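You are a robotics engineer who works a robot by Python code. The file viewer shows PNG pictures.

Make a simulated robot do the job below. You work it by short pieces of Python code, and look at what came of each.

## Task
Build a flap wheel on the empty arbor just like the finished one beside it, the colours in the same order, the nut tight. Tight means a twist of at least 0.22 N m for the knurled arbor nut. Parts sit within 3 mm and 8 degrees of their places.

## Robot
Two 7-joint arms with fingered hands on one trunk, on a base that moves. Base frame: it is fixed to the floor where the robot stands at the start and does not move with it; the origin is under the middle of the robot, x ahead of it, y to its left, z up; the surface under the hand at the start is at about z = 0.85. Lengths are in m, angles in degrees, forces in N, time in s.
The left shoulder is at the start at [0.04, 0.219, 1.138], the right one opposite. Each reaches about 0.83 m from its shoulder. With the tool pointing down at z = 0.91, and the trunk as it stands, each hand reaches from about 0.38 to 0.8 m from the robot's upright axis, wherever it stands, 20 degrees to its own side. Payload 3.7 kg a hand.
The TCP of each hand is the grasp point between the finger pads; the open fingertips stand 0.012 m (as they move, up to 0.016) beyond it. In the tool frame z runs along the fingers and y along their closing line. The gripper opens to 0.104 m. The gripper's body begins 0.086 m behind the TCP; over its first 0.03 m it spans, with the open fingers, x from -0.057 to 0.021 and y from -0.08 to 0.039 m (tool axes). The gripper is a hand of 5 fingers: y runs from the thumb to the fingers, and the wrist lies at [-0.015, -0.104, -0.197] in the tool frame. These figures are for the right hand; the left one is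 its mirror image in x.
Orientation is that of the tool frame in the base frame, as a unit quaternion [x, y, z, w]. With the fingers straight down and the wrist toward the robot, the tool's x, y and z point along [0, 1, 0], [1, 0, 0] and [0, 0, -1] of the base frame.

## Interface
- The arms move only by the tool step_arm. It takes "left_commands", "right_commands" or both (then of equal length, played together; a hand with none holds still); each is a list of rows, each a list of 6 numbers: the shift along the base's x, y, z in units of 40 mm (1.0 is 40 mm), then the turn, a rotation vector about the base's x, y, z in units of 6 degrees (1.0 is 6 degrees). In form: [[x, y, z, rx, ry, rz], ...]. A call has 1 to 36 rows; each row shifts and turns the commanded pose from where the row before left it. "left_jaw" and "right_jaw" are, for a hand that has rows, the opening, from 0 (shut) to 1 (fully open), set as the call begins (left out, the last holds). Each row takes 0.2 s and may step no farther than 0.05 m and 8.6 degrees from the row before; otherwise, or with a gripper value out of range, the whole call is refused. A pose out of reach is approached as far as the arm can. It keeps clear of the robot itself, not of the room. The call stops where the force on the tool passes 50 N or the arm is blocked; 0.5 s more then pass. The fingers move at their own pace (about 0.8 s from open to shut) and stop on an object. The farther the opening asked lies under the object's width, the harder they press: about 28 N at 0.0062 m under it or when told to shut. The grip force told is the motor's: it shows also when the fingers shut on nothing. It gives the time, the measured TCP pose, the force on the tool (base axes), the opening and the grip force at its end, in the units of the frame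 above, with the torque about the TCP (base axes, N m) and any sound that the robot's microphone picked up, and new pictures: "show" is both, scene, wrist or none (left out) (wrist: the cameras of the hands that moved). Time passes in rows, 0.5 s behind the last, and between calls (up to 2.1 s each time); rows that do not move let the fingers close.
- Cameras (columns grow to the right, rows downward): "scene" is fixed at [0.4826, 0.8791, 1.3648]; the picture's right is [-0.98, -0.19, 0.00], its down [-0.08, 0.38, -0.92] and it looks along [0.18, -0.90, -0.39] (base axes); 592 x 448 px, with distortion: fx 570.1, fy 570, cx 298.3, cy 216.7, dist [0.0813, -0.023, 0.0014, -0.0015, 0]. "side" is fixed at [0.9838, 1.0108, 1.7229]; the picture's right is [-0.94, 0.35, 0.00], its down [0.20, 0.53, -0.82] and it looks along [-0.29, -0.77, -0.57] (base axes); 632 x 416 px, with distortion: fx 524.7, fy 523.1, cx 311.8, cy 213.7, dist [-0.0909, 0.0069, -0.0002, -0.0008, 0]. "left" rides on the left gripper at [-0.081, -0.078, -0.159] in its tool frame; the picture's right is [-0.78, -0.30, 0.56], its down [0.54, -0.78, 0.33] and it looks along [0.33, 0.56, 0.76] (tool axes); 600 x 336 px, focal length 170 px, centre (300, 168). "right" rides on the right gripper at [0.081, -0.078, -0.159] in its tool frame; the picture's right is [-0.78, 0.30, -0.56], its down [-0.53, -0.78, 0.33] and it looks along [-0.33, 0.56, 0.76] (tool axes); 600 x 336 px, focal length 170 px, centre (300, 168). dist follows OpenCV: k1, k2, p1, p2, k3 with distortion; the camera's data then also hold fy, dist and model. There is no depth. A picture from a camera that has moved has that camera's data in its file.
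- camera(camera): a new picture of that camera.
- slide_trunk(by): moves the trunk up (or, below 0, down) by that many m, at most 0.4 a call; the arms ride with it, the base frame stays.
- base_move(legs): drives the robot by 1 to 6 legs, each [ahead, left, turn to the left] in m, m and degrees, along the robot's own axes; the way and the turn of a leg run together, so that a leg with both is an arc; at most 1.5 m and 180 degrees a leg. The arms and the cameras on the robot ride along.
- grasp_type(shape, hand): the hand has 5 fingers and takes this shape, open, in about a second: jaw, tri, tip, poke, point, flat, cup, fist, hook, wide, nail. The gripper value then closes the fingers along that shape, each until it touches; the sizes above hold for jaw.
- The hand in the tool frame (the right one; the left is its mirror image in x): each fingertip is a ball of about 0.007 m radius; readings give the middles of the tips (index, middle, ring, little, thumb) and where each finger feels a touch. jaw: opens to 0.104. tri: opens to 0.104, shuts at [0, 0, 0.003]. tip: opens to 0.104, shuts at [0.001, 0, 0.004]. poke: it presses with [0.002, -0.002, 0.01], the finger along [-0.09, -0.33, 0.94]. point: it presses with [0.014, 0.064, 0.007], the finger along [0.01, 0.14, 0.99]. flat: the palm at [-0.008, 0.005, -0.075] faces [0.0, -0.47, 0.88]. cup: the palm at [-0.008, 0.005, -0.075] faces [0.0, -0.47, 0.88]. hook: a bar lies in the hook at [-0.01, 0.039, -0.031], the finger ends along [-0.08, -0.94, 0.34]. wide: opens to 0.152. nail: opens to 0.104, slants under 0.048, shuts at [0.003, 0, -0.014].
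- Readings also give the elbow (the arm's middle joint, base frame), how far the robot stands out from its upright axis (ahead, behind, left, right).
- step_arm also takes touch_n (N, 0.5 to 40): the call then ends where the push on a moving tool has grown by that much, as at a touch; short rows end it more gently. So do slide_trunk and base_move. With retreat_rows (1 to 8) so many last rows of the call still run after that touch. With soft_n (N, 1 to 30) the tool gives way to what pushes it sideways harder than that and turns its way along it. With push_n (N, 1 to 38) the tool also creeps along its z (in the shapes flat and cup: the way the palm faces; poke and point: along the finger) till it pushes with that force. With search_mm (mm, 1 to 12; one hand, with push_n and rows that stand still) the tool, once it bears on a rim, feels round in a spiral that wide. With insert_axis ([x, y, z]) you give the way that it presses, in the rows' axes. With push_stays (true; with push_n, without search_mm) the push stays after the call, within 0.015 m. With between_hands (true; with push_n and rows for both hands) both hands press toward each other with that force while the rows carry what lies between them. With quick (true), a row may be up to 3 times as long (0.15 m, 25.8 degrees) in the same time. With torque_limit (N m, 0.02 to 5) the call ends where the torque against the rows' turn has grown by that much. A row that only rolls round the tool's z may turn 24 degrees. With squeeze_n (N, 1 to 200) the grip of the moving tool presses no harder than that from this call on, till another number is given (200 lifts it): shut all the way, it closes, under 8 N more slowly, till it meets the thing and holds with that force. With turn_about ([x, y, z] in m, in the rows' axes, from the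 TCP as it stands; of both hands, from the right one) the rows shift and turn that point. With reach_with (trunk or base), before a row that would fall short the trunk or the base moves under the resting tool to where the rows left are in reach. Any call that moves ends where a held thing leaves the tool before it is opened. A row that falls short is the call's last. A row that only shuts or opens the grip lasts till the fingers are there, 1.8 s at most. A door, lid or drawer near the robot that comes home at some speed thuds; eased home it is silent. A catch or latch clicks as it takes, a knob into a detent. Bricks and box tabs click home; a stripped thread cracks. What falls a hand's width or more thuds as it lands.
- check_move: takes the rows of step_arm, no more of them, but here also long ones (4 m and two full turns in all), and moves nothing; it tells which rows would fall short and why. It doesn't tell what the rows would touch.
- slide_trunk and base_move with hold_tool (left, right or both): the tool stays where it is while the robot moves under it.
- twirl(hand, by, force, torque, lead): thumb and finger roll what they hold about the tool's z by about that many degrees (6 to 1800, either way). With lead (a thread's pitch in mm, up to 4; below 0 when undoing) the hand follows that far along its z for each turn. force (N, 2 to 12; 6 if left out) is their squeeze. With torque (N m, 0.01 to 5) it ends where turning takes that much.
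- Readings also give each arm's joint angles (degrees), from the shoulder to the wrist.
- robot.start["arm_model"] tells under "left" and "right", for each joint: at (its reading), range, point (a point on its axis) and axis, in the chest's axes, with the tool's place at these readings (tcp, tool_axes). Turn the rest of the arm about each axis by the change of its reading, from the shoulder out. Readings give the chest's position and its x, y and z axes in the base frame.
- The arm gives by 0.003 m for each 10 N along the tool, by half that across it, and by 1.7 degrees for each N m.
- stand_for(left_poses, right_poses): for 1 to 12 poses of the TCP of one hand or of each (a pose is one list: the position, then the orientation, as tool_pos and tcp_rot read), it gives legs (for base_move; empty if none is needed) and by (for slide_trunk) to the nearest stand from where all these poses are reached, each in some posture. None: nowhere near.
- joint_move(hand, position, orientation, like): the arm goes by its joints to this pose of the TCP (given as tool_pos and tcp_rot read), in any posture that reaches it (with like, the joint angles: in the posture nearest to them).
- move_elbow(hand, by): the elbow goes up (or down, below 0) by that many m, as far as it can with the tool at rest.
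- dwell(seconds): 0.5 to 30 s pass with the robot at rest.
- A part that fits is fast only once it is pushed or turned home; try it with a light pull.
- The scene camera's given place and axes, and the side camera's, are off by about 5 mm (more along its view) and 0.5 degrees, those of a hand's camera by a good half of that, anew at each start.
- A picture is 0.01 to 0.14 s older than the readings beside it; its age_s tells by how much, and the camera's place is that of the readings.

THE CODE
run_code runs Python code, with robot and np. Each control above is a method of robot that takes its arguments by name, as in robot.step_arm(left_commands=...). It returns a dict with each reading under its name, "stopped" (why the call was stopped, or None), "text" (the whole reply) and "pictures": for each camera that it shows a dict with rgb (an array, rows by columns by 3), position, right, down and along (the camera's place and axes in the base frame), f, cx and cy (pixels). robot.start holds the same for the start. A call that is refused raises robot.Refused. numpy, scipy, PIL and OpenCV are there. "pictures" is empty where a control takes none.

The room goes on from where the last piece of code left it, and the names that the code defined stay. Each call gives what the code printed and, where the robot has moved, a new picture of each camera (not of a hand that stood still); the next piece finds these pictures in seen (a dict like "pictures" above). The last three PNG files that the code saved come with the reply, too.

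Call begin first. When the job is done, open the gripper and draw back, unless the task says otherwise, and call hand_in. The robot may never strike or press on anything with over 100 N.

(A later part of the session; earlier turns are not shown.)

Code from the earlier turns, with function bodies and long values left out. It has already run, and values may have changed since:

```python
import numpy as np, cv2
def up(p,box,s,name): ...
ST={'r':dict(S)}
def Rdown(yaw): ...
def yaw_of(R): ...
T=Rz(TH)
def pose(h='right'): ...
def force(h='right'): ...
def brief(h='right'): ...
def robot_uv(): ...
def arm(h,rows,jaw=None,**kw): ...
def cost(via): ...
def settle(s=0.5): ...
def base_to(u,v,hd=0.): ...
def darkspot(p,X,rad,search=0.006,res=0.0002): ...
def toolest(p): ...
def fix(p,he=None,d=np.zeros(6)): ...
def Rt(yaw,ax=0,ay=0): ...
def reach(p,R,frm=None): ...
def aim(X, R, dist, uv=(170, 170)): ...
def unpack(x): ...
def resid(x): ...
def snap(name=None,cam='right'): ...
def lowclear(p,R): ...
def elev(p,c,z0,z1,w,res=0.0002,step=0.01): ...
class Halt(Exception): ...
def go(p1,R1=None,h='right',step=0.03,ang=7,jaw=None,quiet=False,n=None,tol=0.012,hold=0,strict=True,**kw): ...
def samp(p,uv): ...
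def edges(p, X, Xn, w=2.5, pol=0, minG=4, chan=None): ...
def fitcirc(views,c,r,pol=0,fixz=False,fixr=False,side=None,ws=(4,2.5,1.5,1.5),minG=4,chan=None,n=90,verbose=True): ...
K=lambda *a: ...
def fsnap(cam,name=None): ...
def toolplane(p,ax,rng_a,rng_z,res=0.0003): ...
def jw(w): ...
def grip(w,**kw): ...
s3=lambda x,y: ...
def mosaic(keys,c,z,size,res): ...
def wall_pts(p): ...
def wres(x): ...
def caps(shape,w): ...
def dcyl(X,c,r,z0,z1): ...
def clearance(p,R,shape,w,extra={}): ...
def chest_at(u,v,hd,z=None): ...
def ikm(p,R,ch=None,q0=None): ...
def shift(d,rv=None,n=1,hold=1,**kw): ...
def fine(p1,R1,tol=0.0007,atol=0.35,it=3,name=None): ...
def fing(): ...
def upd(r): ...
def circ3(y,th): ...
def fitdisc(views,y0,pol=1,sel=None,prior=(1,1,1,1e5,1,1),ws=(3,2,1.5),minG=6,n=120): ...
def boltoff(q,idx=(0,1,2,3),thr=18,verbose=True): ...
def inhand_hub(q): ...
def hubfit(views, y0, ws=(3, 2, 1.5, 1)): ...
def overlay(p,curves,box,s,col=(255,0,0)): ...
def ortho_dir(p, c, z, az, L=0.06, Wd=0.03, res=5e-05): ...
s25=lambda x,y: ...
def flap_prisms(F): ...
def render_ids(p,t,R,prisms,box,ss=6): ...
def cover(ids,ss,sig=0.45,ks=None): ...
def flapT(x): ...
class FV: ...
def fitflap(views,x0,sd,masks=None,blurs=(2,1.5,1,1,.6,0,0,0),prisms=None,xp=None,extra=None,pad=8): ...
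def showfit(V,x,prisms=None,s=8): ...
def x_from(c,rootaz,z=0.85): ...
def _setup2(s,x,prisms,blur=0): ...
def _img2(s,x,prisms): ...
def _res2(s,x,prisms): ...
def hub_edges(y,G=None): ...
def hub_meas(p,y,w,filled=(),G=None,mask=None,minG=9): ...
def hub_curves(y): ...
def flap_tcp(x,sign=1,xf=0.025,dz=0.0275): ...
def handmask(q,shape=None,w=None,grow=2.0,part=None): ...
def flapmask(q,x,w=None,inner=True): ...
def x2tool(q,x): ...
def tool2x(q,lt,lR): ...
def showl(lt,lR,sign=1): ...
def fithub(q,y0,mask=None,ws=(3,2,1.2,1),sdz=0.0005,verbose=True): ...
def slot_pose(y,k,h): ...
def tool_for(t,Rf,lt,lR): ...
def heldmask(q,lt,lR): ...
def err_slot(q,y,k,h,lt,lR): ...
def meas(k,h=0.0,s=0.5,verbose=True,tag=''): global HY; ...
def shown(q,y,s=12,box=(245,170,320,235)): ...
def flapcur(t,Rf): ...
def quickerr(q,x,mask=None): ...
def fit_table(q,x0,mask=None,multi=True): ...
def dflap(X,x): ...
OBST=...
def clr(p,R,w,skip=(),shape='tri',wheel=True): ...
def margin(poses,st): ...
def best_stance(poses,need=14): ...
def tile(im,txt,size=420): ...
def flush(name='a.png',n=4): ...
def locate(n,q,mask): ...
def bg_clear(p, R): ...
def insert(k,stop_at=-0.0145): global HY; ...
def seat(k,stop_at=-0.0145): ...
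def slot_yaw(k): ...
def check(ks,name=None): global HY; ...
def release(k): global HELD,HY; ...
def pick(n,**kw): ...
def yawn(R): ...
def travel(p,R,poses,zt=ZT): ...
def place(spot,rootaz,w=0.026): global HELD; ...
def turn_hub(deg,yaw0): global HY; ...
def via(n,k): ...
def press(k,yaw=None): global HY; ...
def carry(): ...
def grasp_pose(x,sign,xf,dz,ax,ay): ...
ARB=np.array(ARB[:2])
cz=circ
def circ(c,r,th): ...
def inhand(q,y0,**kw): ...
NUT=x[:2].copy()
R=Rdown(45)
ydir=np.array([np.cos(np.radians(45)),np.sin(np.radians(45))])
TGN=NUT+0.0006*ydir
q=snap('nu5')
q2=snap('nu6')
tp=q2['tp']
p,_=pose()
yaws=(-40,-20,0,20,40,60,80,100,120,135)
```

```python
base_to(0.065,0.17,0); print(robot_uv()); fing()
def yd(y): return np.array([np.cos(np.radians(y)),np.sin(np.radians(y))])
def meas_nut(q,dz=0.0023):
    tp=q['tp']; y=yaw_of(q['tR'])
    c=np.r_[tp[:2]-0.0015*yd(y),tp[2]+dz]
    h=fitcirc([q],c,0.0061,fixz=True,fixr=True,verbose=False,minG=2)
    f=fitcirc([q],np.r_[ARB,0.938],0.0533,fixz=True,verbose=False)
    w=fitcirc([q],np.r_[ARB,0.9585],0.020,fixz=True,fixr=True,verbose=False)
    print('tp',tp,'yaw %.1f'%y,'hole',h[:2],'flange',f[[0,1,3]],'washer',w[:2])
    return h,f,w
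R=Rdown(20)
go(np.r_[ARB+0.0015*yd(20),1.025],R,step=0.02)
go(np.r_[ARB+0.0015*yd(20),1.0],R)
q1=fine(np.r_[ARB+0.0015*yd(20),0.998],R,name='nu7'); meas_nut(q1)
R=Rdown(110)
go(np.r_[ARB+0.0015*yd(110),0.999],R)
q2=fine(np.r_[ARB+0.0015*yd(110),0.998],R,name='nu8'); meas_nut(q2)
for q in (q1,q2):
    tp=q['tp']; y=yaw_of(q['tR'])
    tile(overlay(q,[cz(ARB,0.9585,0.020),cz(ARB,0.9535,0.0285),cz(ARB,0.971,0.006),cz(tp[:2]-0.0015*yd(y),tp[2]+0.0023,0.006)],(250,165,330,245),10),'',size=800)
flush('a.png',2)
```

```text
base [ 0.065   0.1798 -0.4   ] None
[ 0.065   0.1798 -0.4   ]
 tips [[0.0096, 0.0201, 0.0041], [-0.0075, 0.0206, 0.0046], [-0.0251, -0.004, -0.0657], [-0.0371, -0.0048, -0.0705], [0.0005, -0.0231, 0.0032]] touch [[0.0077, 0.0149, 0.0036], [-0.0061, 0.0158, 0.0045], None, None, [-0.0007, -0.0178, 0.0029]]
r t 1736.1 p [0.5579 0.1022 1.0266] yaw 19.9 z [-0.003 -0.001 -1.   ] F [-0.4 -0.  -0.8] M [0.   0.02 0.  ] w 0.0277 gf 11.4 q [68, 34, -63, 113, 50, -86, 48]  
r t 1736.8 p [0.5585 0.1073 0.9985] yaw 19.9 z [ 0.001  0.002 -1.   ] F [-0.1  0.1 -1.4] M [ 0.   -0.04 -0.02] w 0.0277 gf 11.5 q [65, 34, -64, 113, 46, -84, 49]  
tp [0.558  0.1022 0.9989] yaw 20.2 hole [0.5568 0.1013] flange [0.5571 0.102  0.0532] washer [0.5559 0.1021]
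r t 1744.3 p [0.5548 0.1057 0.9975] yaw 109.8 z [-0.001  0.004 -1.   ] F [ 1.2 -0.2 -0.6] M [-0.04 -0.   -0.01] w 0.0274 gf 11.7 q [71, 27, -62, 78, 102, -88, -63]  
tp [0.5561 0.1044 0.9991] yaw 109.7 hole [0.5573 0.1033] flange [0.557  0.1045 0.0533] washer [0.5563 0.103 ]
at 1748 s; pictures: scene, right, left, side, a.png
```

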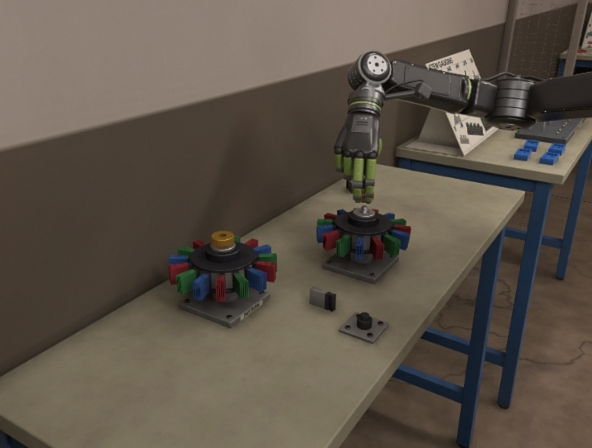

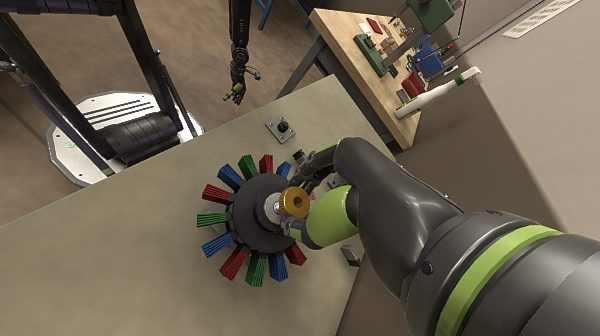

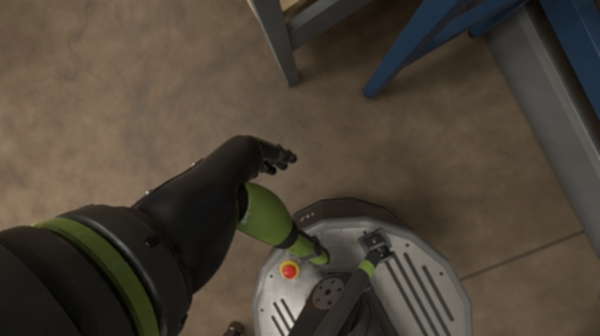

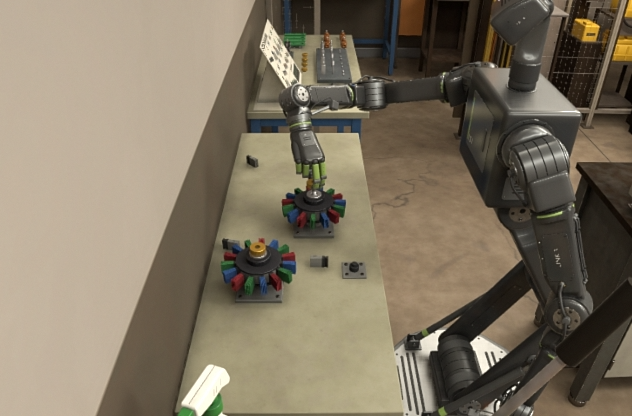

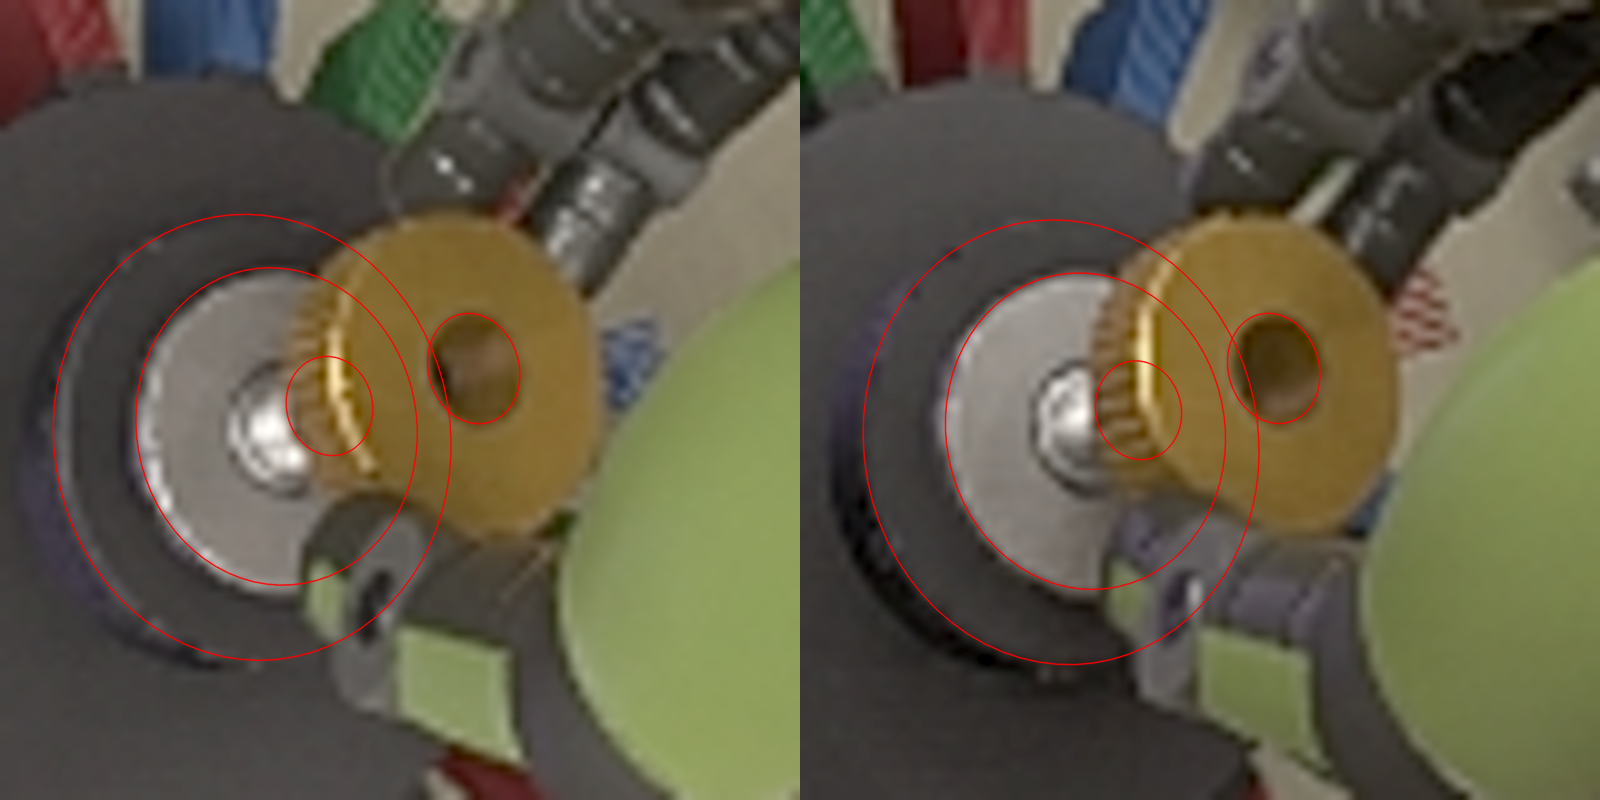

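```python
shift([-0.0005,0.0002,-0.007],n=5,hold=1,touch_n=3); brief()
q=snap('nu9'); meas_nut(q)
up(q,(250,165,330,245),12,'a.png')
```

```text
r t 1749.5 p [0.5554 0.1024 0.9893] yaw 109.7 z [-0.005  0.002 -1.   ] F [-0.4  0.4 -0.8] M [ 0.01  0.04 -0.02] w 0.0291 gf 12.1 q [70, 27, -62, 77, 102, -88, -64]  
tp [0.5554 0.1031 0.99  ] yaw 109.7 hole [0.557  0.1023] flange [0.5569 0.1037 0.0532] washer [0.5559 0.1021]
at 1750 s; pictures: scene, right, side, a.png
```

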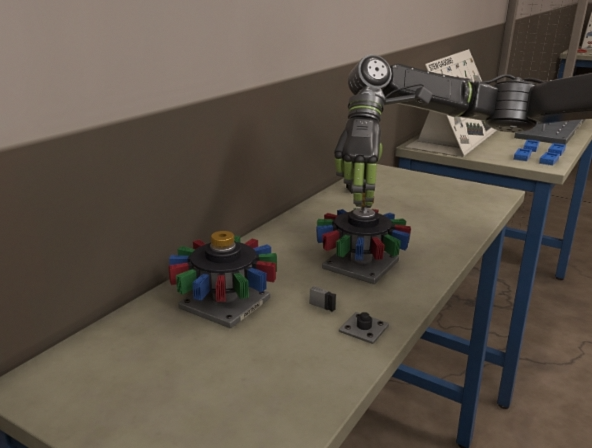

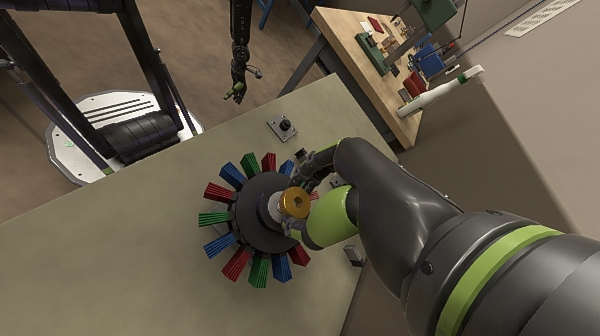

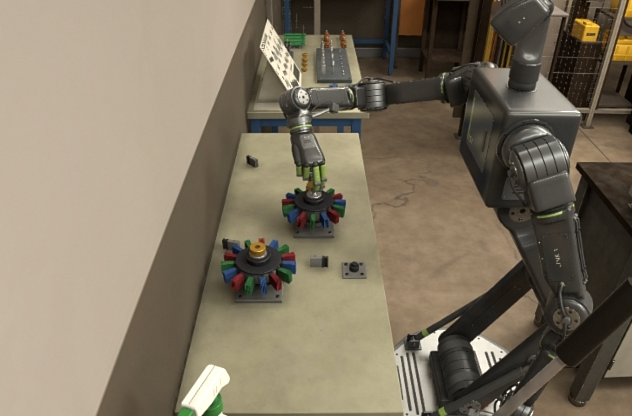

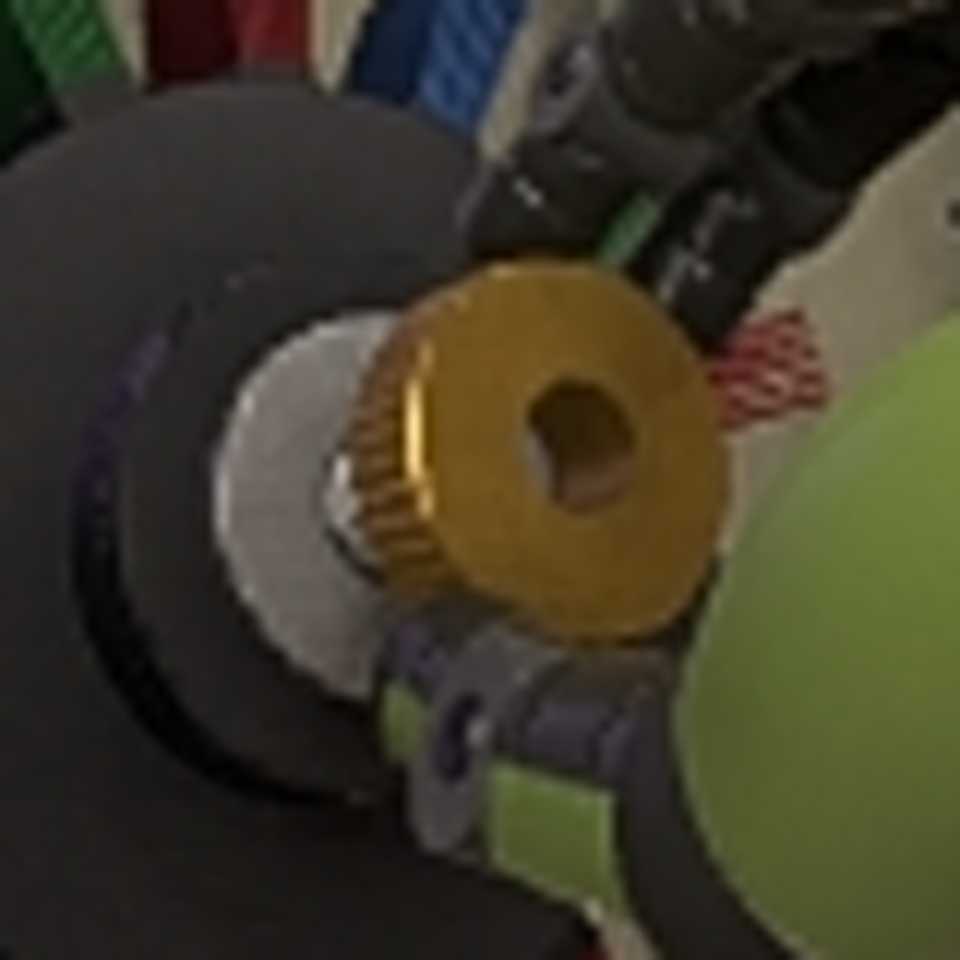

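```python
shift([-0.0004,0.0006,0],n=1,hold=1); brief()
shift([0,0,-0.014],n=14,hold=1,touch_n=3); brief(); fing()
settle(0.6); brief()
q=snap('nu10'); meas_nut(q)
up(q,(250,165,330,245),12,'a.png')
s=fsnap('scene'); d=fsnap('side')
tile(elev(s,ARB,0.93,1.01,0.08,res=0.0001,step=0.005),'scene',size=800); tile(elev(d,ARB,0.93,1.01,0.08,res=0.0001,step=0.005),'side',size=800); flush('b.png',2)
```

```text
r t 1750.0 p [0.5547 0.1041 0.9902] yaw 109.8 z [-0.005  0.002 -1.   ] F [-1.   0.3 -1. ] M [0.01 0.   0.01] w 0.0294 gf 12.2 q [70, 27, -62, 77, 102, -87, -64]  
r t 1752.6 p [0.5539 0.1054 0.9845] yaw 109.8 z [-0.005  0.002 -1.   ] F [-0.2 -0.4  0. ] M [-0.01  0.05  0.03] w 0.0294 gf 11.6 q [69, 27, -62, 77, 101, -87, -64] STOP stopped in row 11 (right hand): the force on the tool changed by as much as was asked; the commanded pose now lies on the row's line, as far along as the tool got
 tips [[0.0087, 0.0185, 0.0044], [-0.0091, 0.0193, 0.0045], [-0.0251, -0.004, -0.0657], [-0.0371, -0.0048, -0.0705], [-0.0003, -0.0241, 0.0026]] touch [[0.007, 0.0147, 0.0044], [-0.0081, 0.0158, 0.0045], None, None, [-0.0018, -0.019, 0.0026]]
r t 1753.2 p [0.5539 0.1053 0.9845] yaw 109.7 z [-0.005  0.002 -1.   ] F [ 0.9 -0.2 -1. ] M [-0.03  0.05  0.  ] w 0.0294 gf 11.8 q [69, 27, -62, 77, 101, -87, -64]  
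tp [0.5542 0.1045 0.9849] yaw 109.8 hole [0.5561 0.1035] flange [0.5564 0.1044 0.0533] washer [0.5557 0.1028]
at 1753 s; pictures: scene, right, side, a.png, b.png
```

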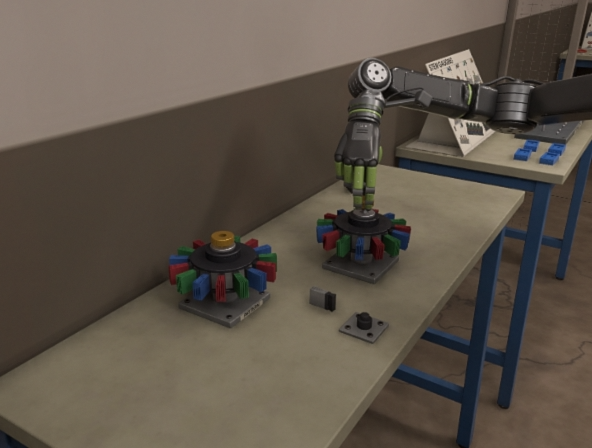

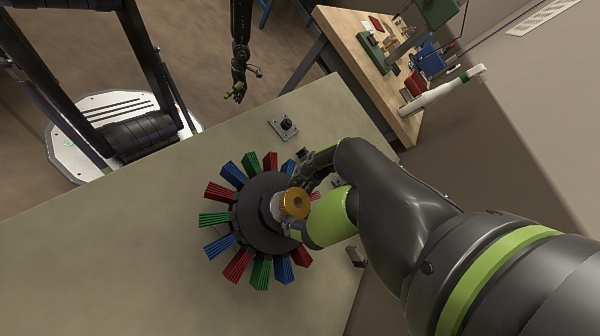

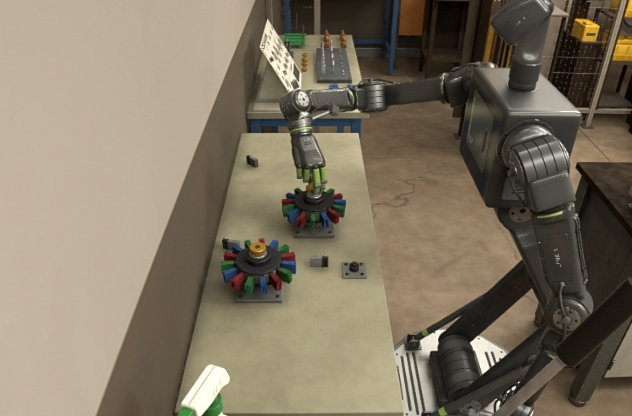

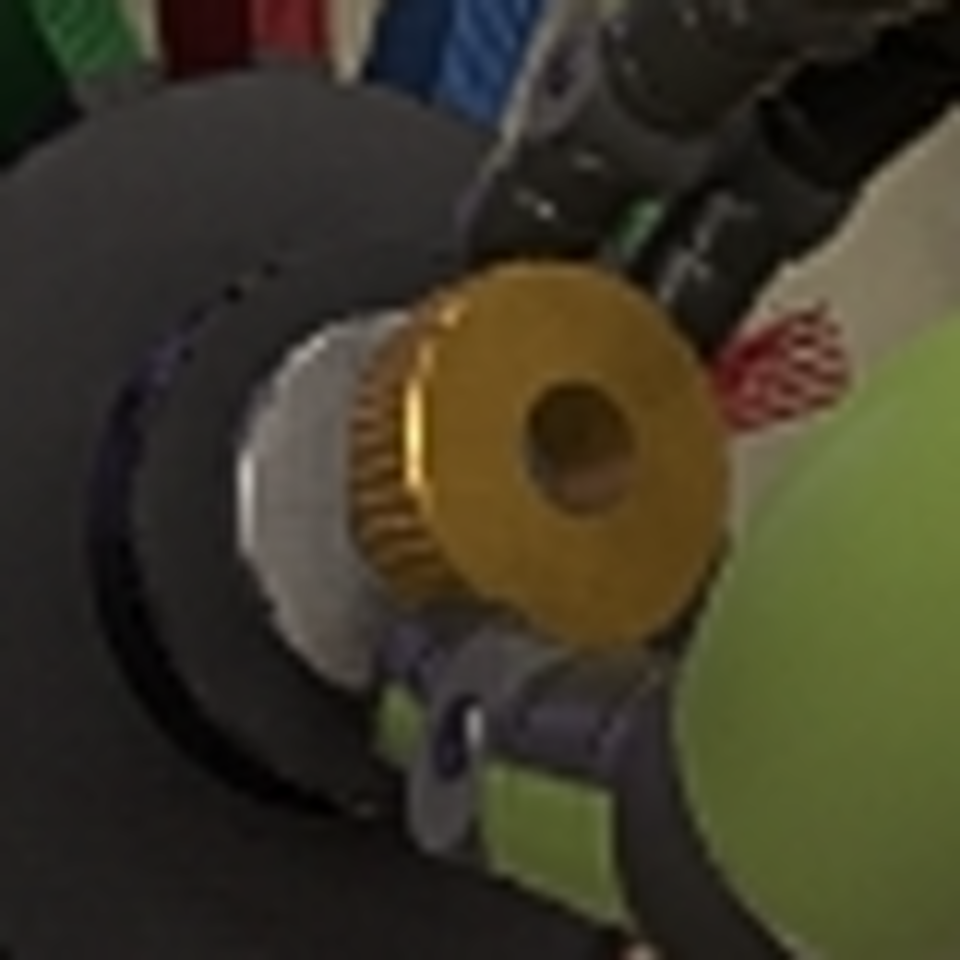

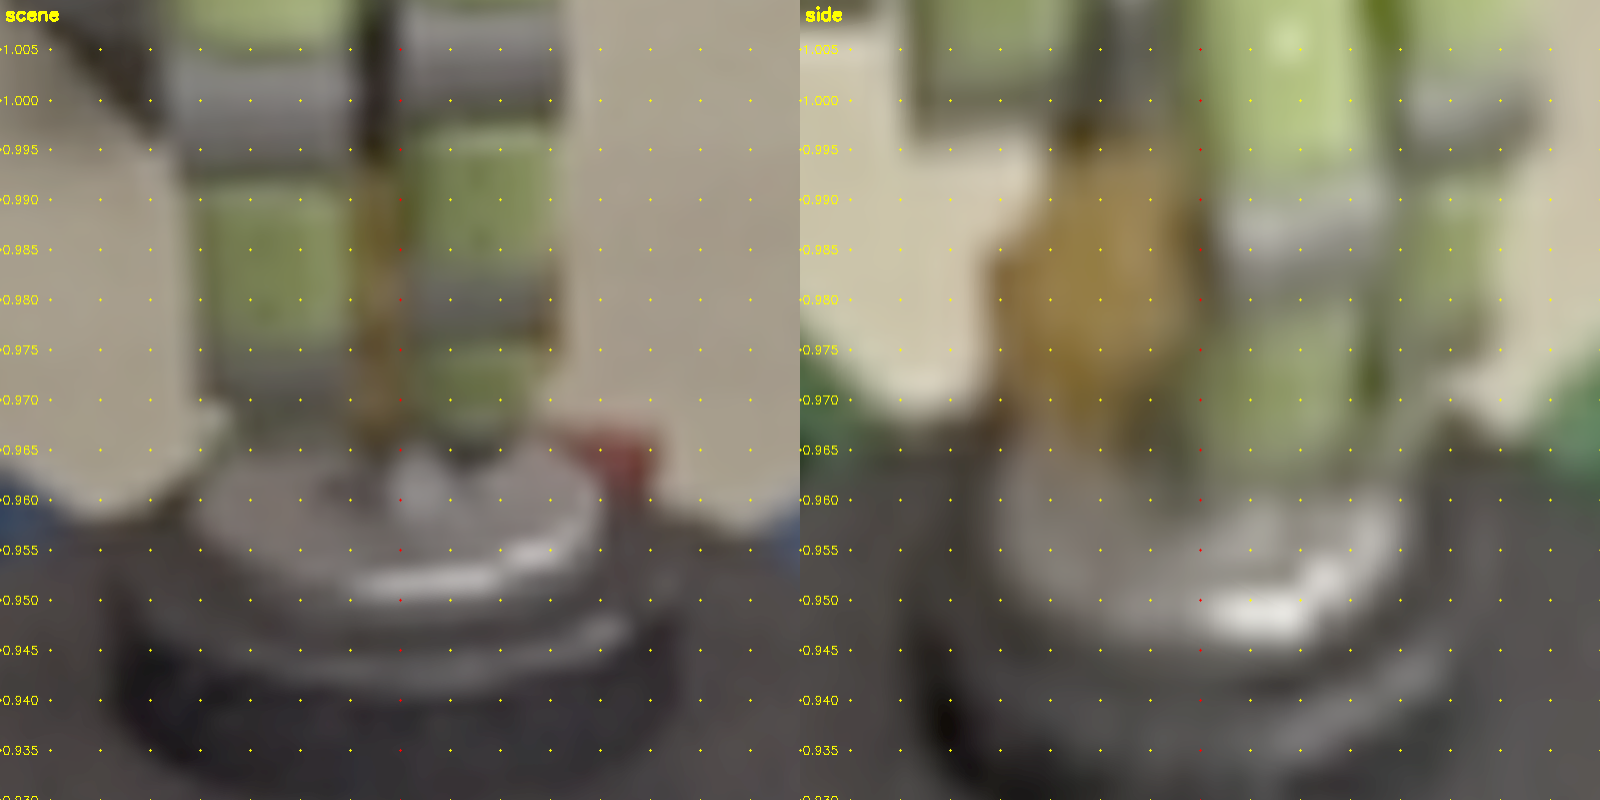

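```python
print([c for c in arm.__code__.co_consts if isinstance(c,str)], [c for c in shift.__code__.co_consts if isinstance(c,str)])
print(T if 'T' in globals() else None)
NOFF=np.array([-0.0012,-0.0015,0.0])  # nut axis in tool frame
p,Rr=pose(); print('offset bench',Rr@NOFF)
def wturn(deg,n,push=4,lim=0.12,**kw):
    p,Rr=pose()
    ta=(T@(Rr@NOFF)).tolist()
    k=dict(turn_about=ta,torque_limit=lim,**kw)
    if push: k['push_n']=push
    shift([0,0,0],rv=[0,0,deg],n=n,hold=1,**k)
    brief()
    return ST['r'].get('stopped')
wturn(-24,6)
fing()
```

```text
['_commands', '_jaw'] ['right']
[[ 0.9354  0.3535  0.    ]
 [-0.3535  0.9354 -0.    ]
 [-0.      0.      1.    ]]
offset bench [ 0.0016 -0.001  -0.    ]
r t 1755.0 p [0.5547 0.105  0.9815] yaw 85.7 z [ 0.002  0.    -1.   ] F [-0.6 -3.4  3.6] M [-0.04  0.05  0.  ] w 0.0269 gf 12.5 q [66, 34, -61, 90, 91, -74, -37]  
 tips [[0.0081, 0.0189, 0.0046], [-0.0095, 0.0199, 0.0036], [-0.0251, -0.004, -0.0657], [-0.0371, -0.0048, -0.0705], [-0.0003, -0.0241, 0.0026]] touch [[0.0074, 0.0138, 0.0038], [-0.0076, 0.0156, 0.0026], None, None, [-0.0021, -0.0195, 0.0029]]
at 1755 s; pictures: scene, right, side
```

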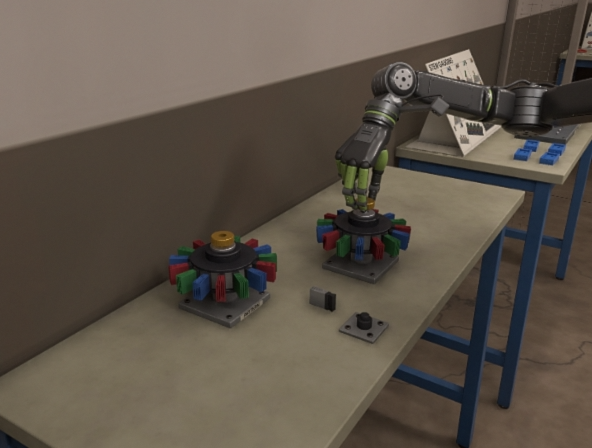

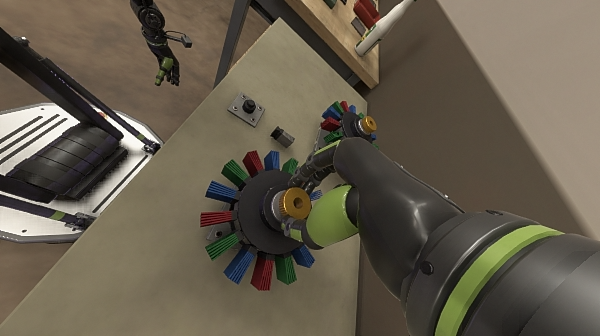

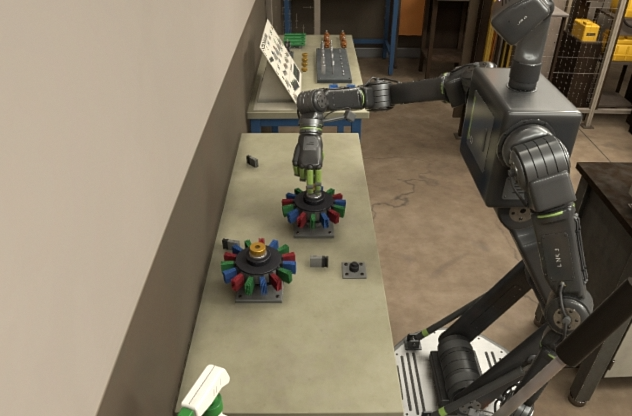

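```python
def wturn(deg,n,push=4,lim=0.12,corr=0.0002,**kw):
    p,Rr=pose(); F=np.array(force())[:3] if np.ndim(force())==1 else np.array(force()[0])
    d=np.r_[np.clip(F[:2]*corr,-0.0015,0.0015)*(np.abs(F[:2])>1.5),0]
    ta=(T@(Rr@NOFF)).tolist()
    k=dict(turn_about=ta,torque_limit=lim,**kw)
    if push: k['push_n']=push
    shift(d,rv=[0,0,deg],n=n,hold=1,**k)
    brief()
    return ST['r'].get('stopped')
print(force())
for i in range(4):
    if wturn(-24,6): break
fing()
q=snap('nu11'); meas_nut(q)
up(q,(250,165,330,245),12,'a.png')
s=fsnap('scene'); d=fsnap('side')
tile(elev(s,ARB,0.93,1.01,0.08,res=0.0001,step=0.005),'scene',size=800); tile(elev(d,ARB,0.93,1.01,0.08,res=0.0001,step=0.005),'side',size=800); flush('b.png',2)
```

```text
(array([-0.6234, -3.4426,  3.6   ]), array([-0.0399,  0.0491,  0.    ]))
r t 1756.6 p [0.5562 0.1059 0.9816] yaw 61.8 z [ 0.005  0.008 -1.   ] F [-2.1 -1.8  3.8] M [ 0.   -0.01  0.06] w 0.0278 gf 12.1 q [64, 38, -62, 102, 75, -67, -6]  
r t 1758.3 p [0.5556 0.1041 0.9812] yaw 37.8 z [ 0.005  0.005 -1.   ] F [-1.  -2.2  2.3] M [-0.04  0.01  0.05] w 0.0266 gf 12.1 q [62, 37, -63, 110, 55, -72, 27]  
r t 1759.9 p [0.5561 0.1039 0.9808] yaw 14.0 z [ 0.007  0.005 -1.   ] F [-1.3  0.7  3.4] M [ 0.02 -0.02  0.03] w 0.0278 gf 12.3 q [61, 32, -63, 114, 40, -86, 54]  
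r t 1761.8 p [0.5569 0.1043 0.9809] yaw -10.2 z [ 0.008  0.001 -1.   ] F [-0.5  1.   2.6] M [ 0.01 -0.06  0.01] w 0.0278 gf 11.8 q [61, 25, -64, 112, 30, -104, 75]  
 tips [[0.0086, 0.0191, 0.0045], [-0.008, 0.021, 0.0039], [-0.0251, -0.004, -0.0657], [-0.0371, -0.0048, -0.0705], [-0.0001, -0.022, 0.0024]] touch [[0.007, 0.0156, 0.0036], [-0.0077, 0.0152, 0.004], None, None, [-0.0014, -0.0184, 0.0034]]
tp [0.5569 0.1042 0.9812] yaw -10.3 hole [0.5554 0.1032] flange [0.5565 0.1027 0.0533] washer [0.556  0.1024]
at 1762 s; pictures: scene, right, side, a.png, b.png
```

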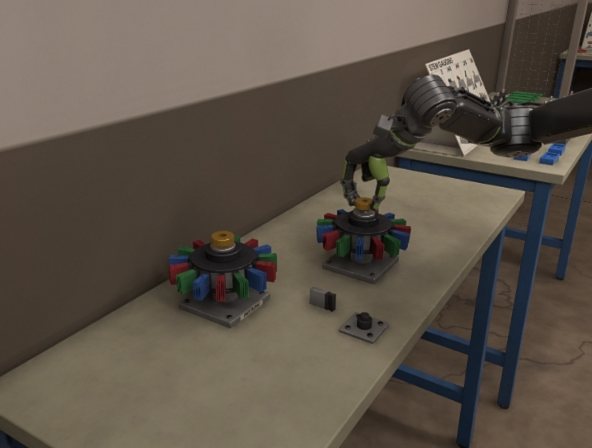

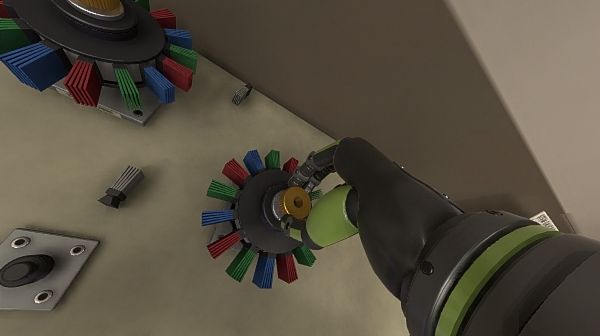

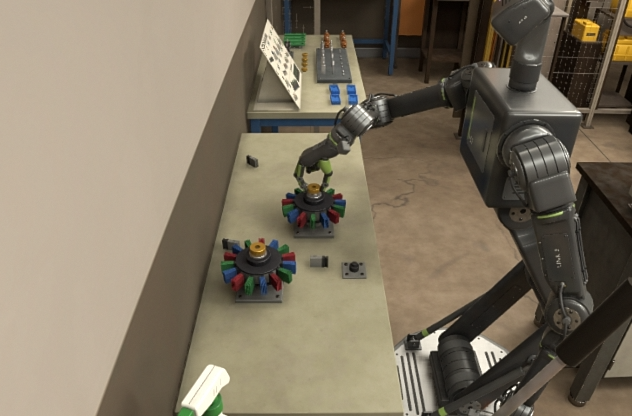

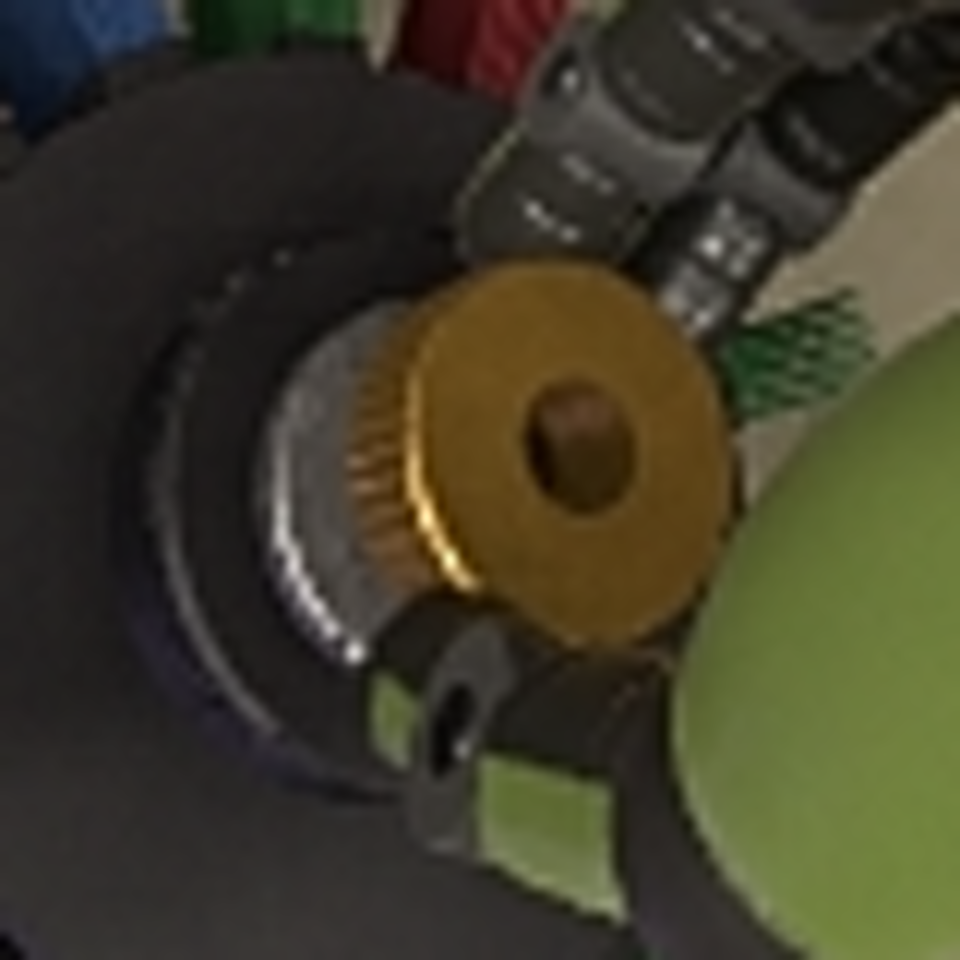

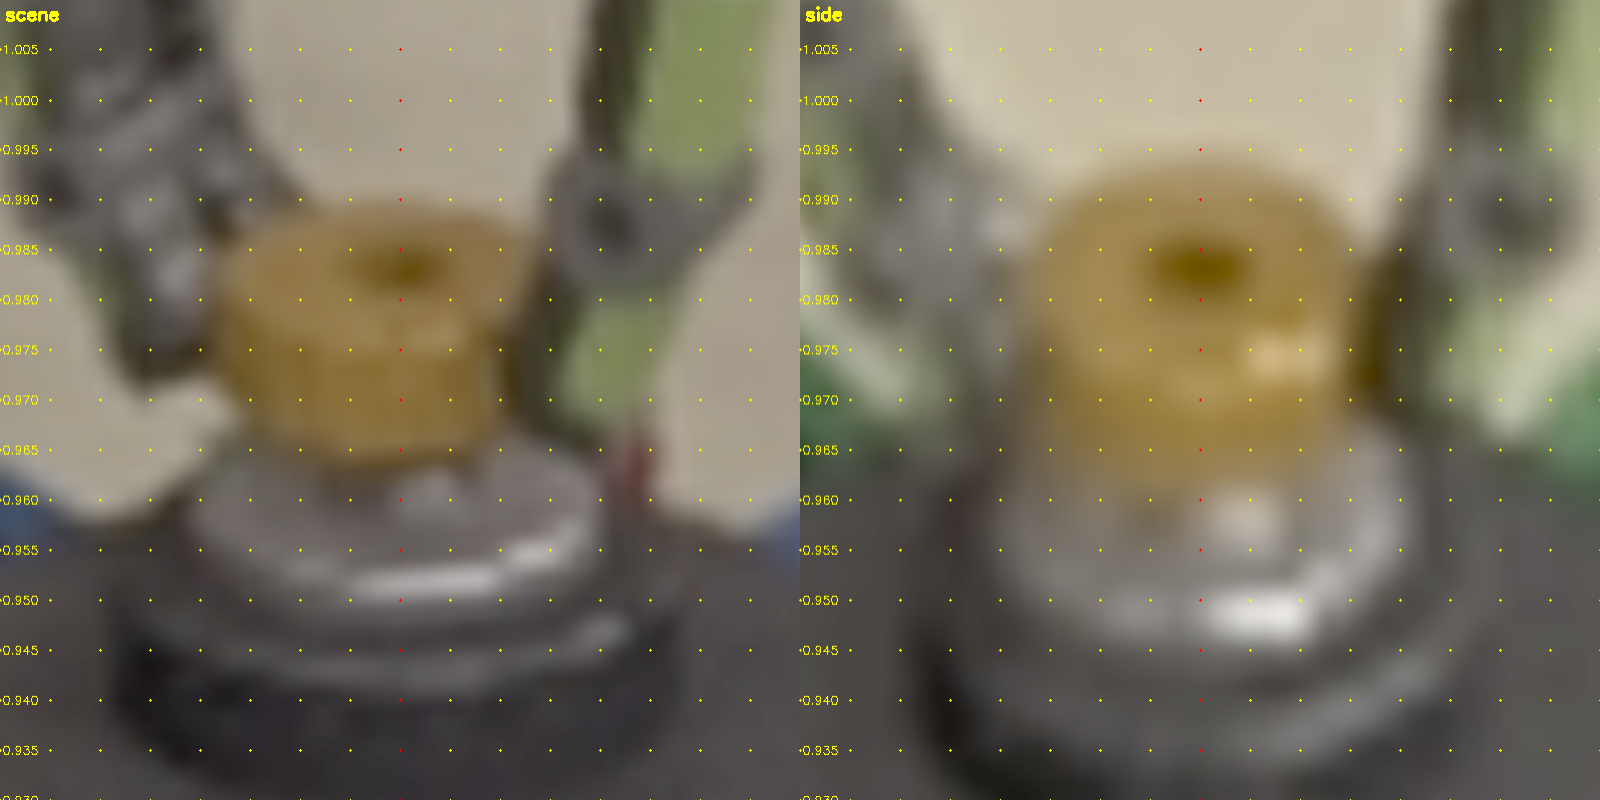

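```python
AX=np.array([0.5558,0.1033])   # nut axis as the arm reads it
LOG=[]
def regrip(z,yaw=110,sq=12):
    grip(0.050)
    R=Rdown(yaw); tg=np.r_[AX-(R@NOFF)[:2],z]
    go(tg,R,ang=8,quiet=True)
    q=fine(tg,R,tol=0.001,it=2,name='nr')
    grip(0.0,squeeze_n=sq); settle(0.5); brief()
    return q
def stroke(n=4,deg=-30,lim=0.12,push=4):
    for i in range(n):
        st=wturn(deg,6,push=push,lim=lim)
        if st: return st
    return None
z=pose()[0][2]
for k in range(2):
    q=regrip(z+0.0003)
    if k==0: fing()
    st=stroke()
    z=pose()[0][2]; LOG.append(z)
    if st: break
q=snap('nu12'); meas_nut(q)
s=fsnap('scene'); d=fsnap('side')
tile(elev(s,ARB,0.93,1.01,0.08,res=0.0001,step=0.005),'scene',size=800); tile(elev(d,ARB,0.93,1.01,0.08,res=0.0001,step=0.005),'side',size=800); flush('b.png',2)
```

```text
r t 1771.5 p [0.5545 0.1039 0.9807] yaw 110.1 z [-0.004 -0.006 -1.   ] F [-0.9  0.9  0.1] M [ 0.04  0.04 -0.06] w 0.0254 gf 12.3 q [68, 26, -60, 77, 100, -88, -64]  
 tips [[0.0098, 0.0183, 0.0045], [-0.0087, 0.0188, 0.0041], [-0.0235, -0.0071, -0.0638], [-0.0361, -0.0087, -0.0687], [0.0, -0.0247, 0.0032]] touch [[0.0081, 0.0142, 0.0044], [-0.0075, 0.0146, 0.0039], None, None, [-0.0009, -0.0187, 0.0033]]
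r t 1773.1 p [0.5549 0.1057 0.9806] yaw 80.4 z [-0.002  0.002 -1.   ] F [-0.6  0.6  2.9] M [ 0.04 -0.01  0.03] w 0.0251 gf 11.5 q [64, 34, -59, 93, 87, -74, -31]  
r t 1774.7 p [0.556  0.106  0.9803] yaw 50.4 z [ 0.001  0.008 -1.   ] F [-0.3  0.6  3.4] M [-0.01  0.01  0.03] w 0.0244 gf 11.8 q [61, 37, -60, 106, 65, -70, 9]  
r t 1776.3 p [0.5585 0.1057 0.9797] yaw 20.4 z [ 0.001  0.008 -1.   ] F [ 0.2 -0.6  5.1] M [-0.05  0.02  0.05] w 0.0243 gf 12.4 q [60, 33, -61, 112, 43, -83, 46]  
r t 1777.9 p [0.5591 0.1038 0.9785] yaw -9.6 z [ 0.004  0.007 -1.   ] F [-0.6 -1.2  4.8] M [-0.02  0.02  0.03] w 0.026 gf 11.9 q [59, 24, -62, 111, 29, -104, 73]  
r t 1788.4 p [0.5535 0.1032 0.9788] yaw 109.9 z [-0.004 -0.006 -1.   ] F [ 0.2 -1.7  0.4] M [-0.04 -0.01  0.  ] w 0.0267 gf 12.2 q [67, 26, -59, 77, 98, -89, -64]  
r t 1790.2 p [0.5542 0.1053 0.9777] yaw 80.2 z [ 0.006 -0.001 -1.   ] F [-0.2 -0.1  4.2] M [-0.04 -0.04  0.04] w 0.0268 gf 11.9 q [62, 34, -57, 93, 86, -74, -31]  
r t 1791.8 p [0.5566 0.1056 0.9776] yaw 50.0 z [ 0.001  0.006 -1.   ] F [0.3 0.6 4.4] M [-0.07  0.04  0.02] w 0.0264 gf 12.4 q [60, 36, -58, 106, 64, -71, 9]  
r t 1793.4 p [0.5562 0.1043 0.977 ] yaw 20.4 z [ 0.002  0.004 -1.   ] F [0.  1.1 2.9] M [0.01 0.   0.03] w 0.0263 gf 11.9 q [58, 32, -59, 113, 42, -84, 45]  
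r t 1795.1 p [0.557  0.1048 0.9755] yaw -10.0 z [ 0.003  0.01  -1.   ] F [-0.6  0.3  4.5] M [0.   0.02 0.03] w 0.0267 gf 12.4 q [57, 23, -60, 111, 27, -105, 72]  
tp [0.5567 0.105  0.9762] yaw -9.9 hole [0.5557 0.1019] flange [0.5554 0.1029 0.0527] washer [0.5566 0.1027]
at 1795 s; pictures: scene, right, side, b.png
```

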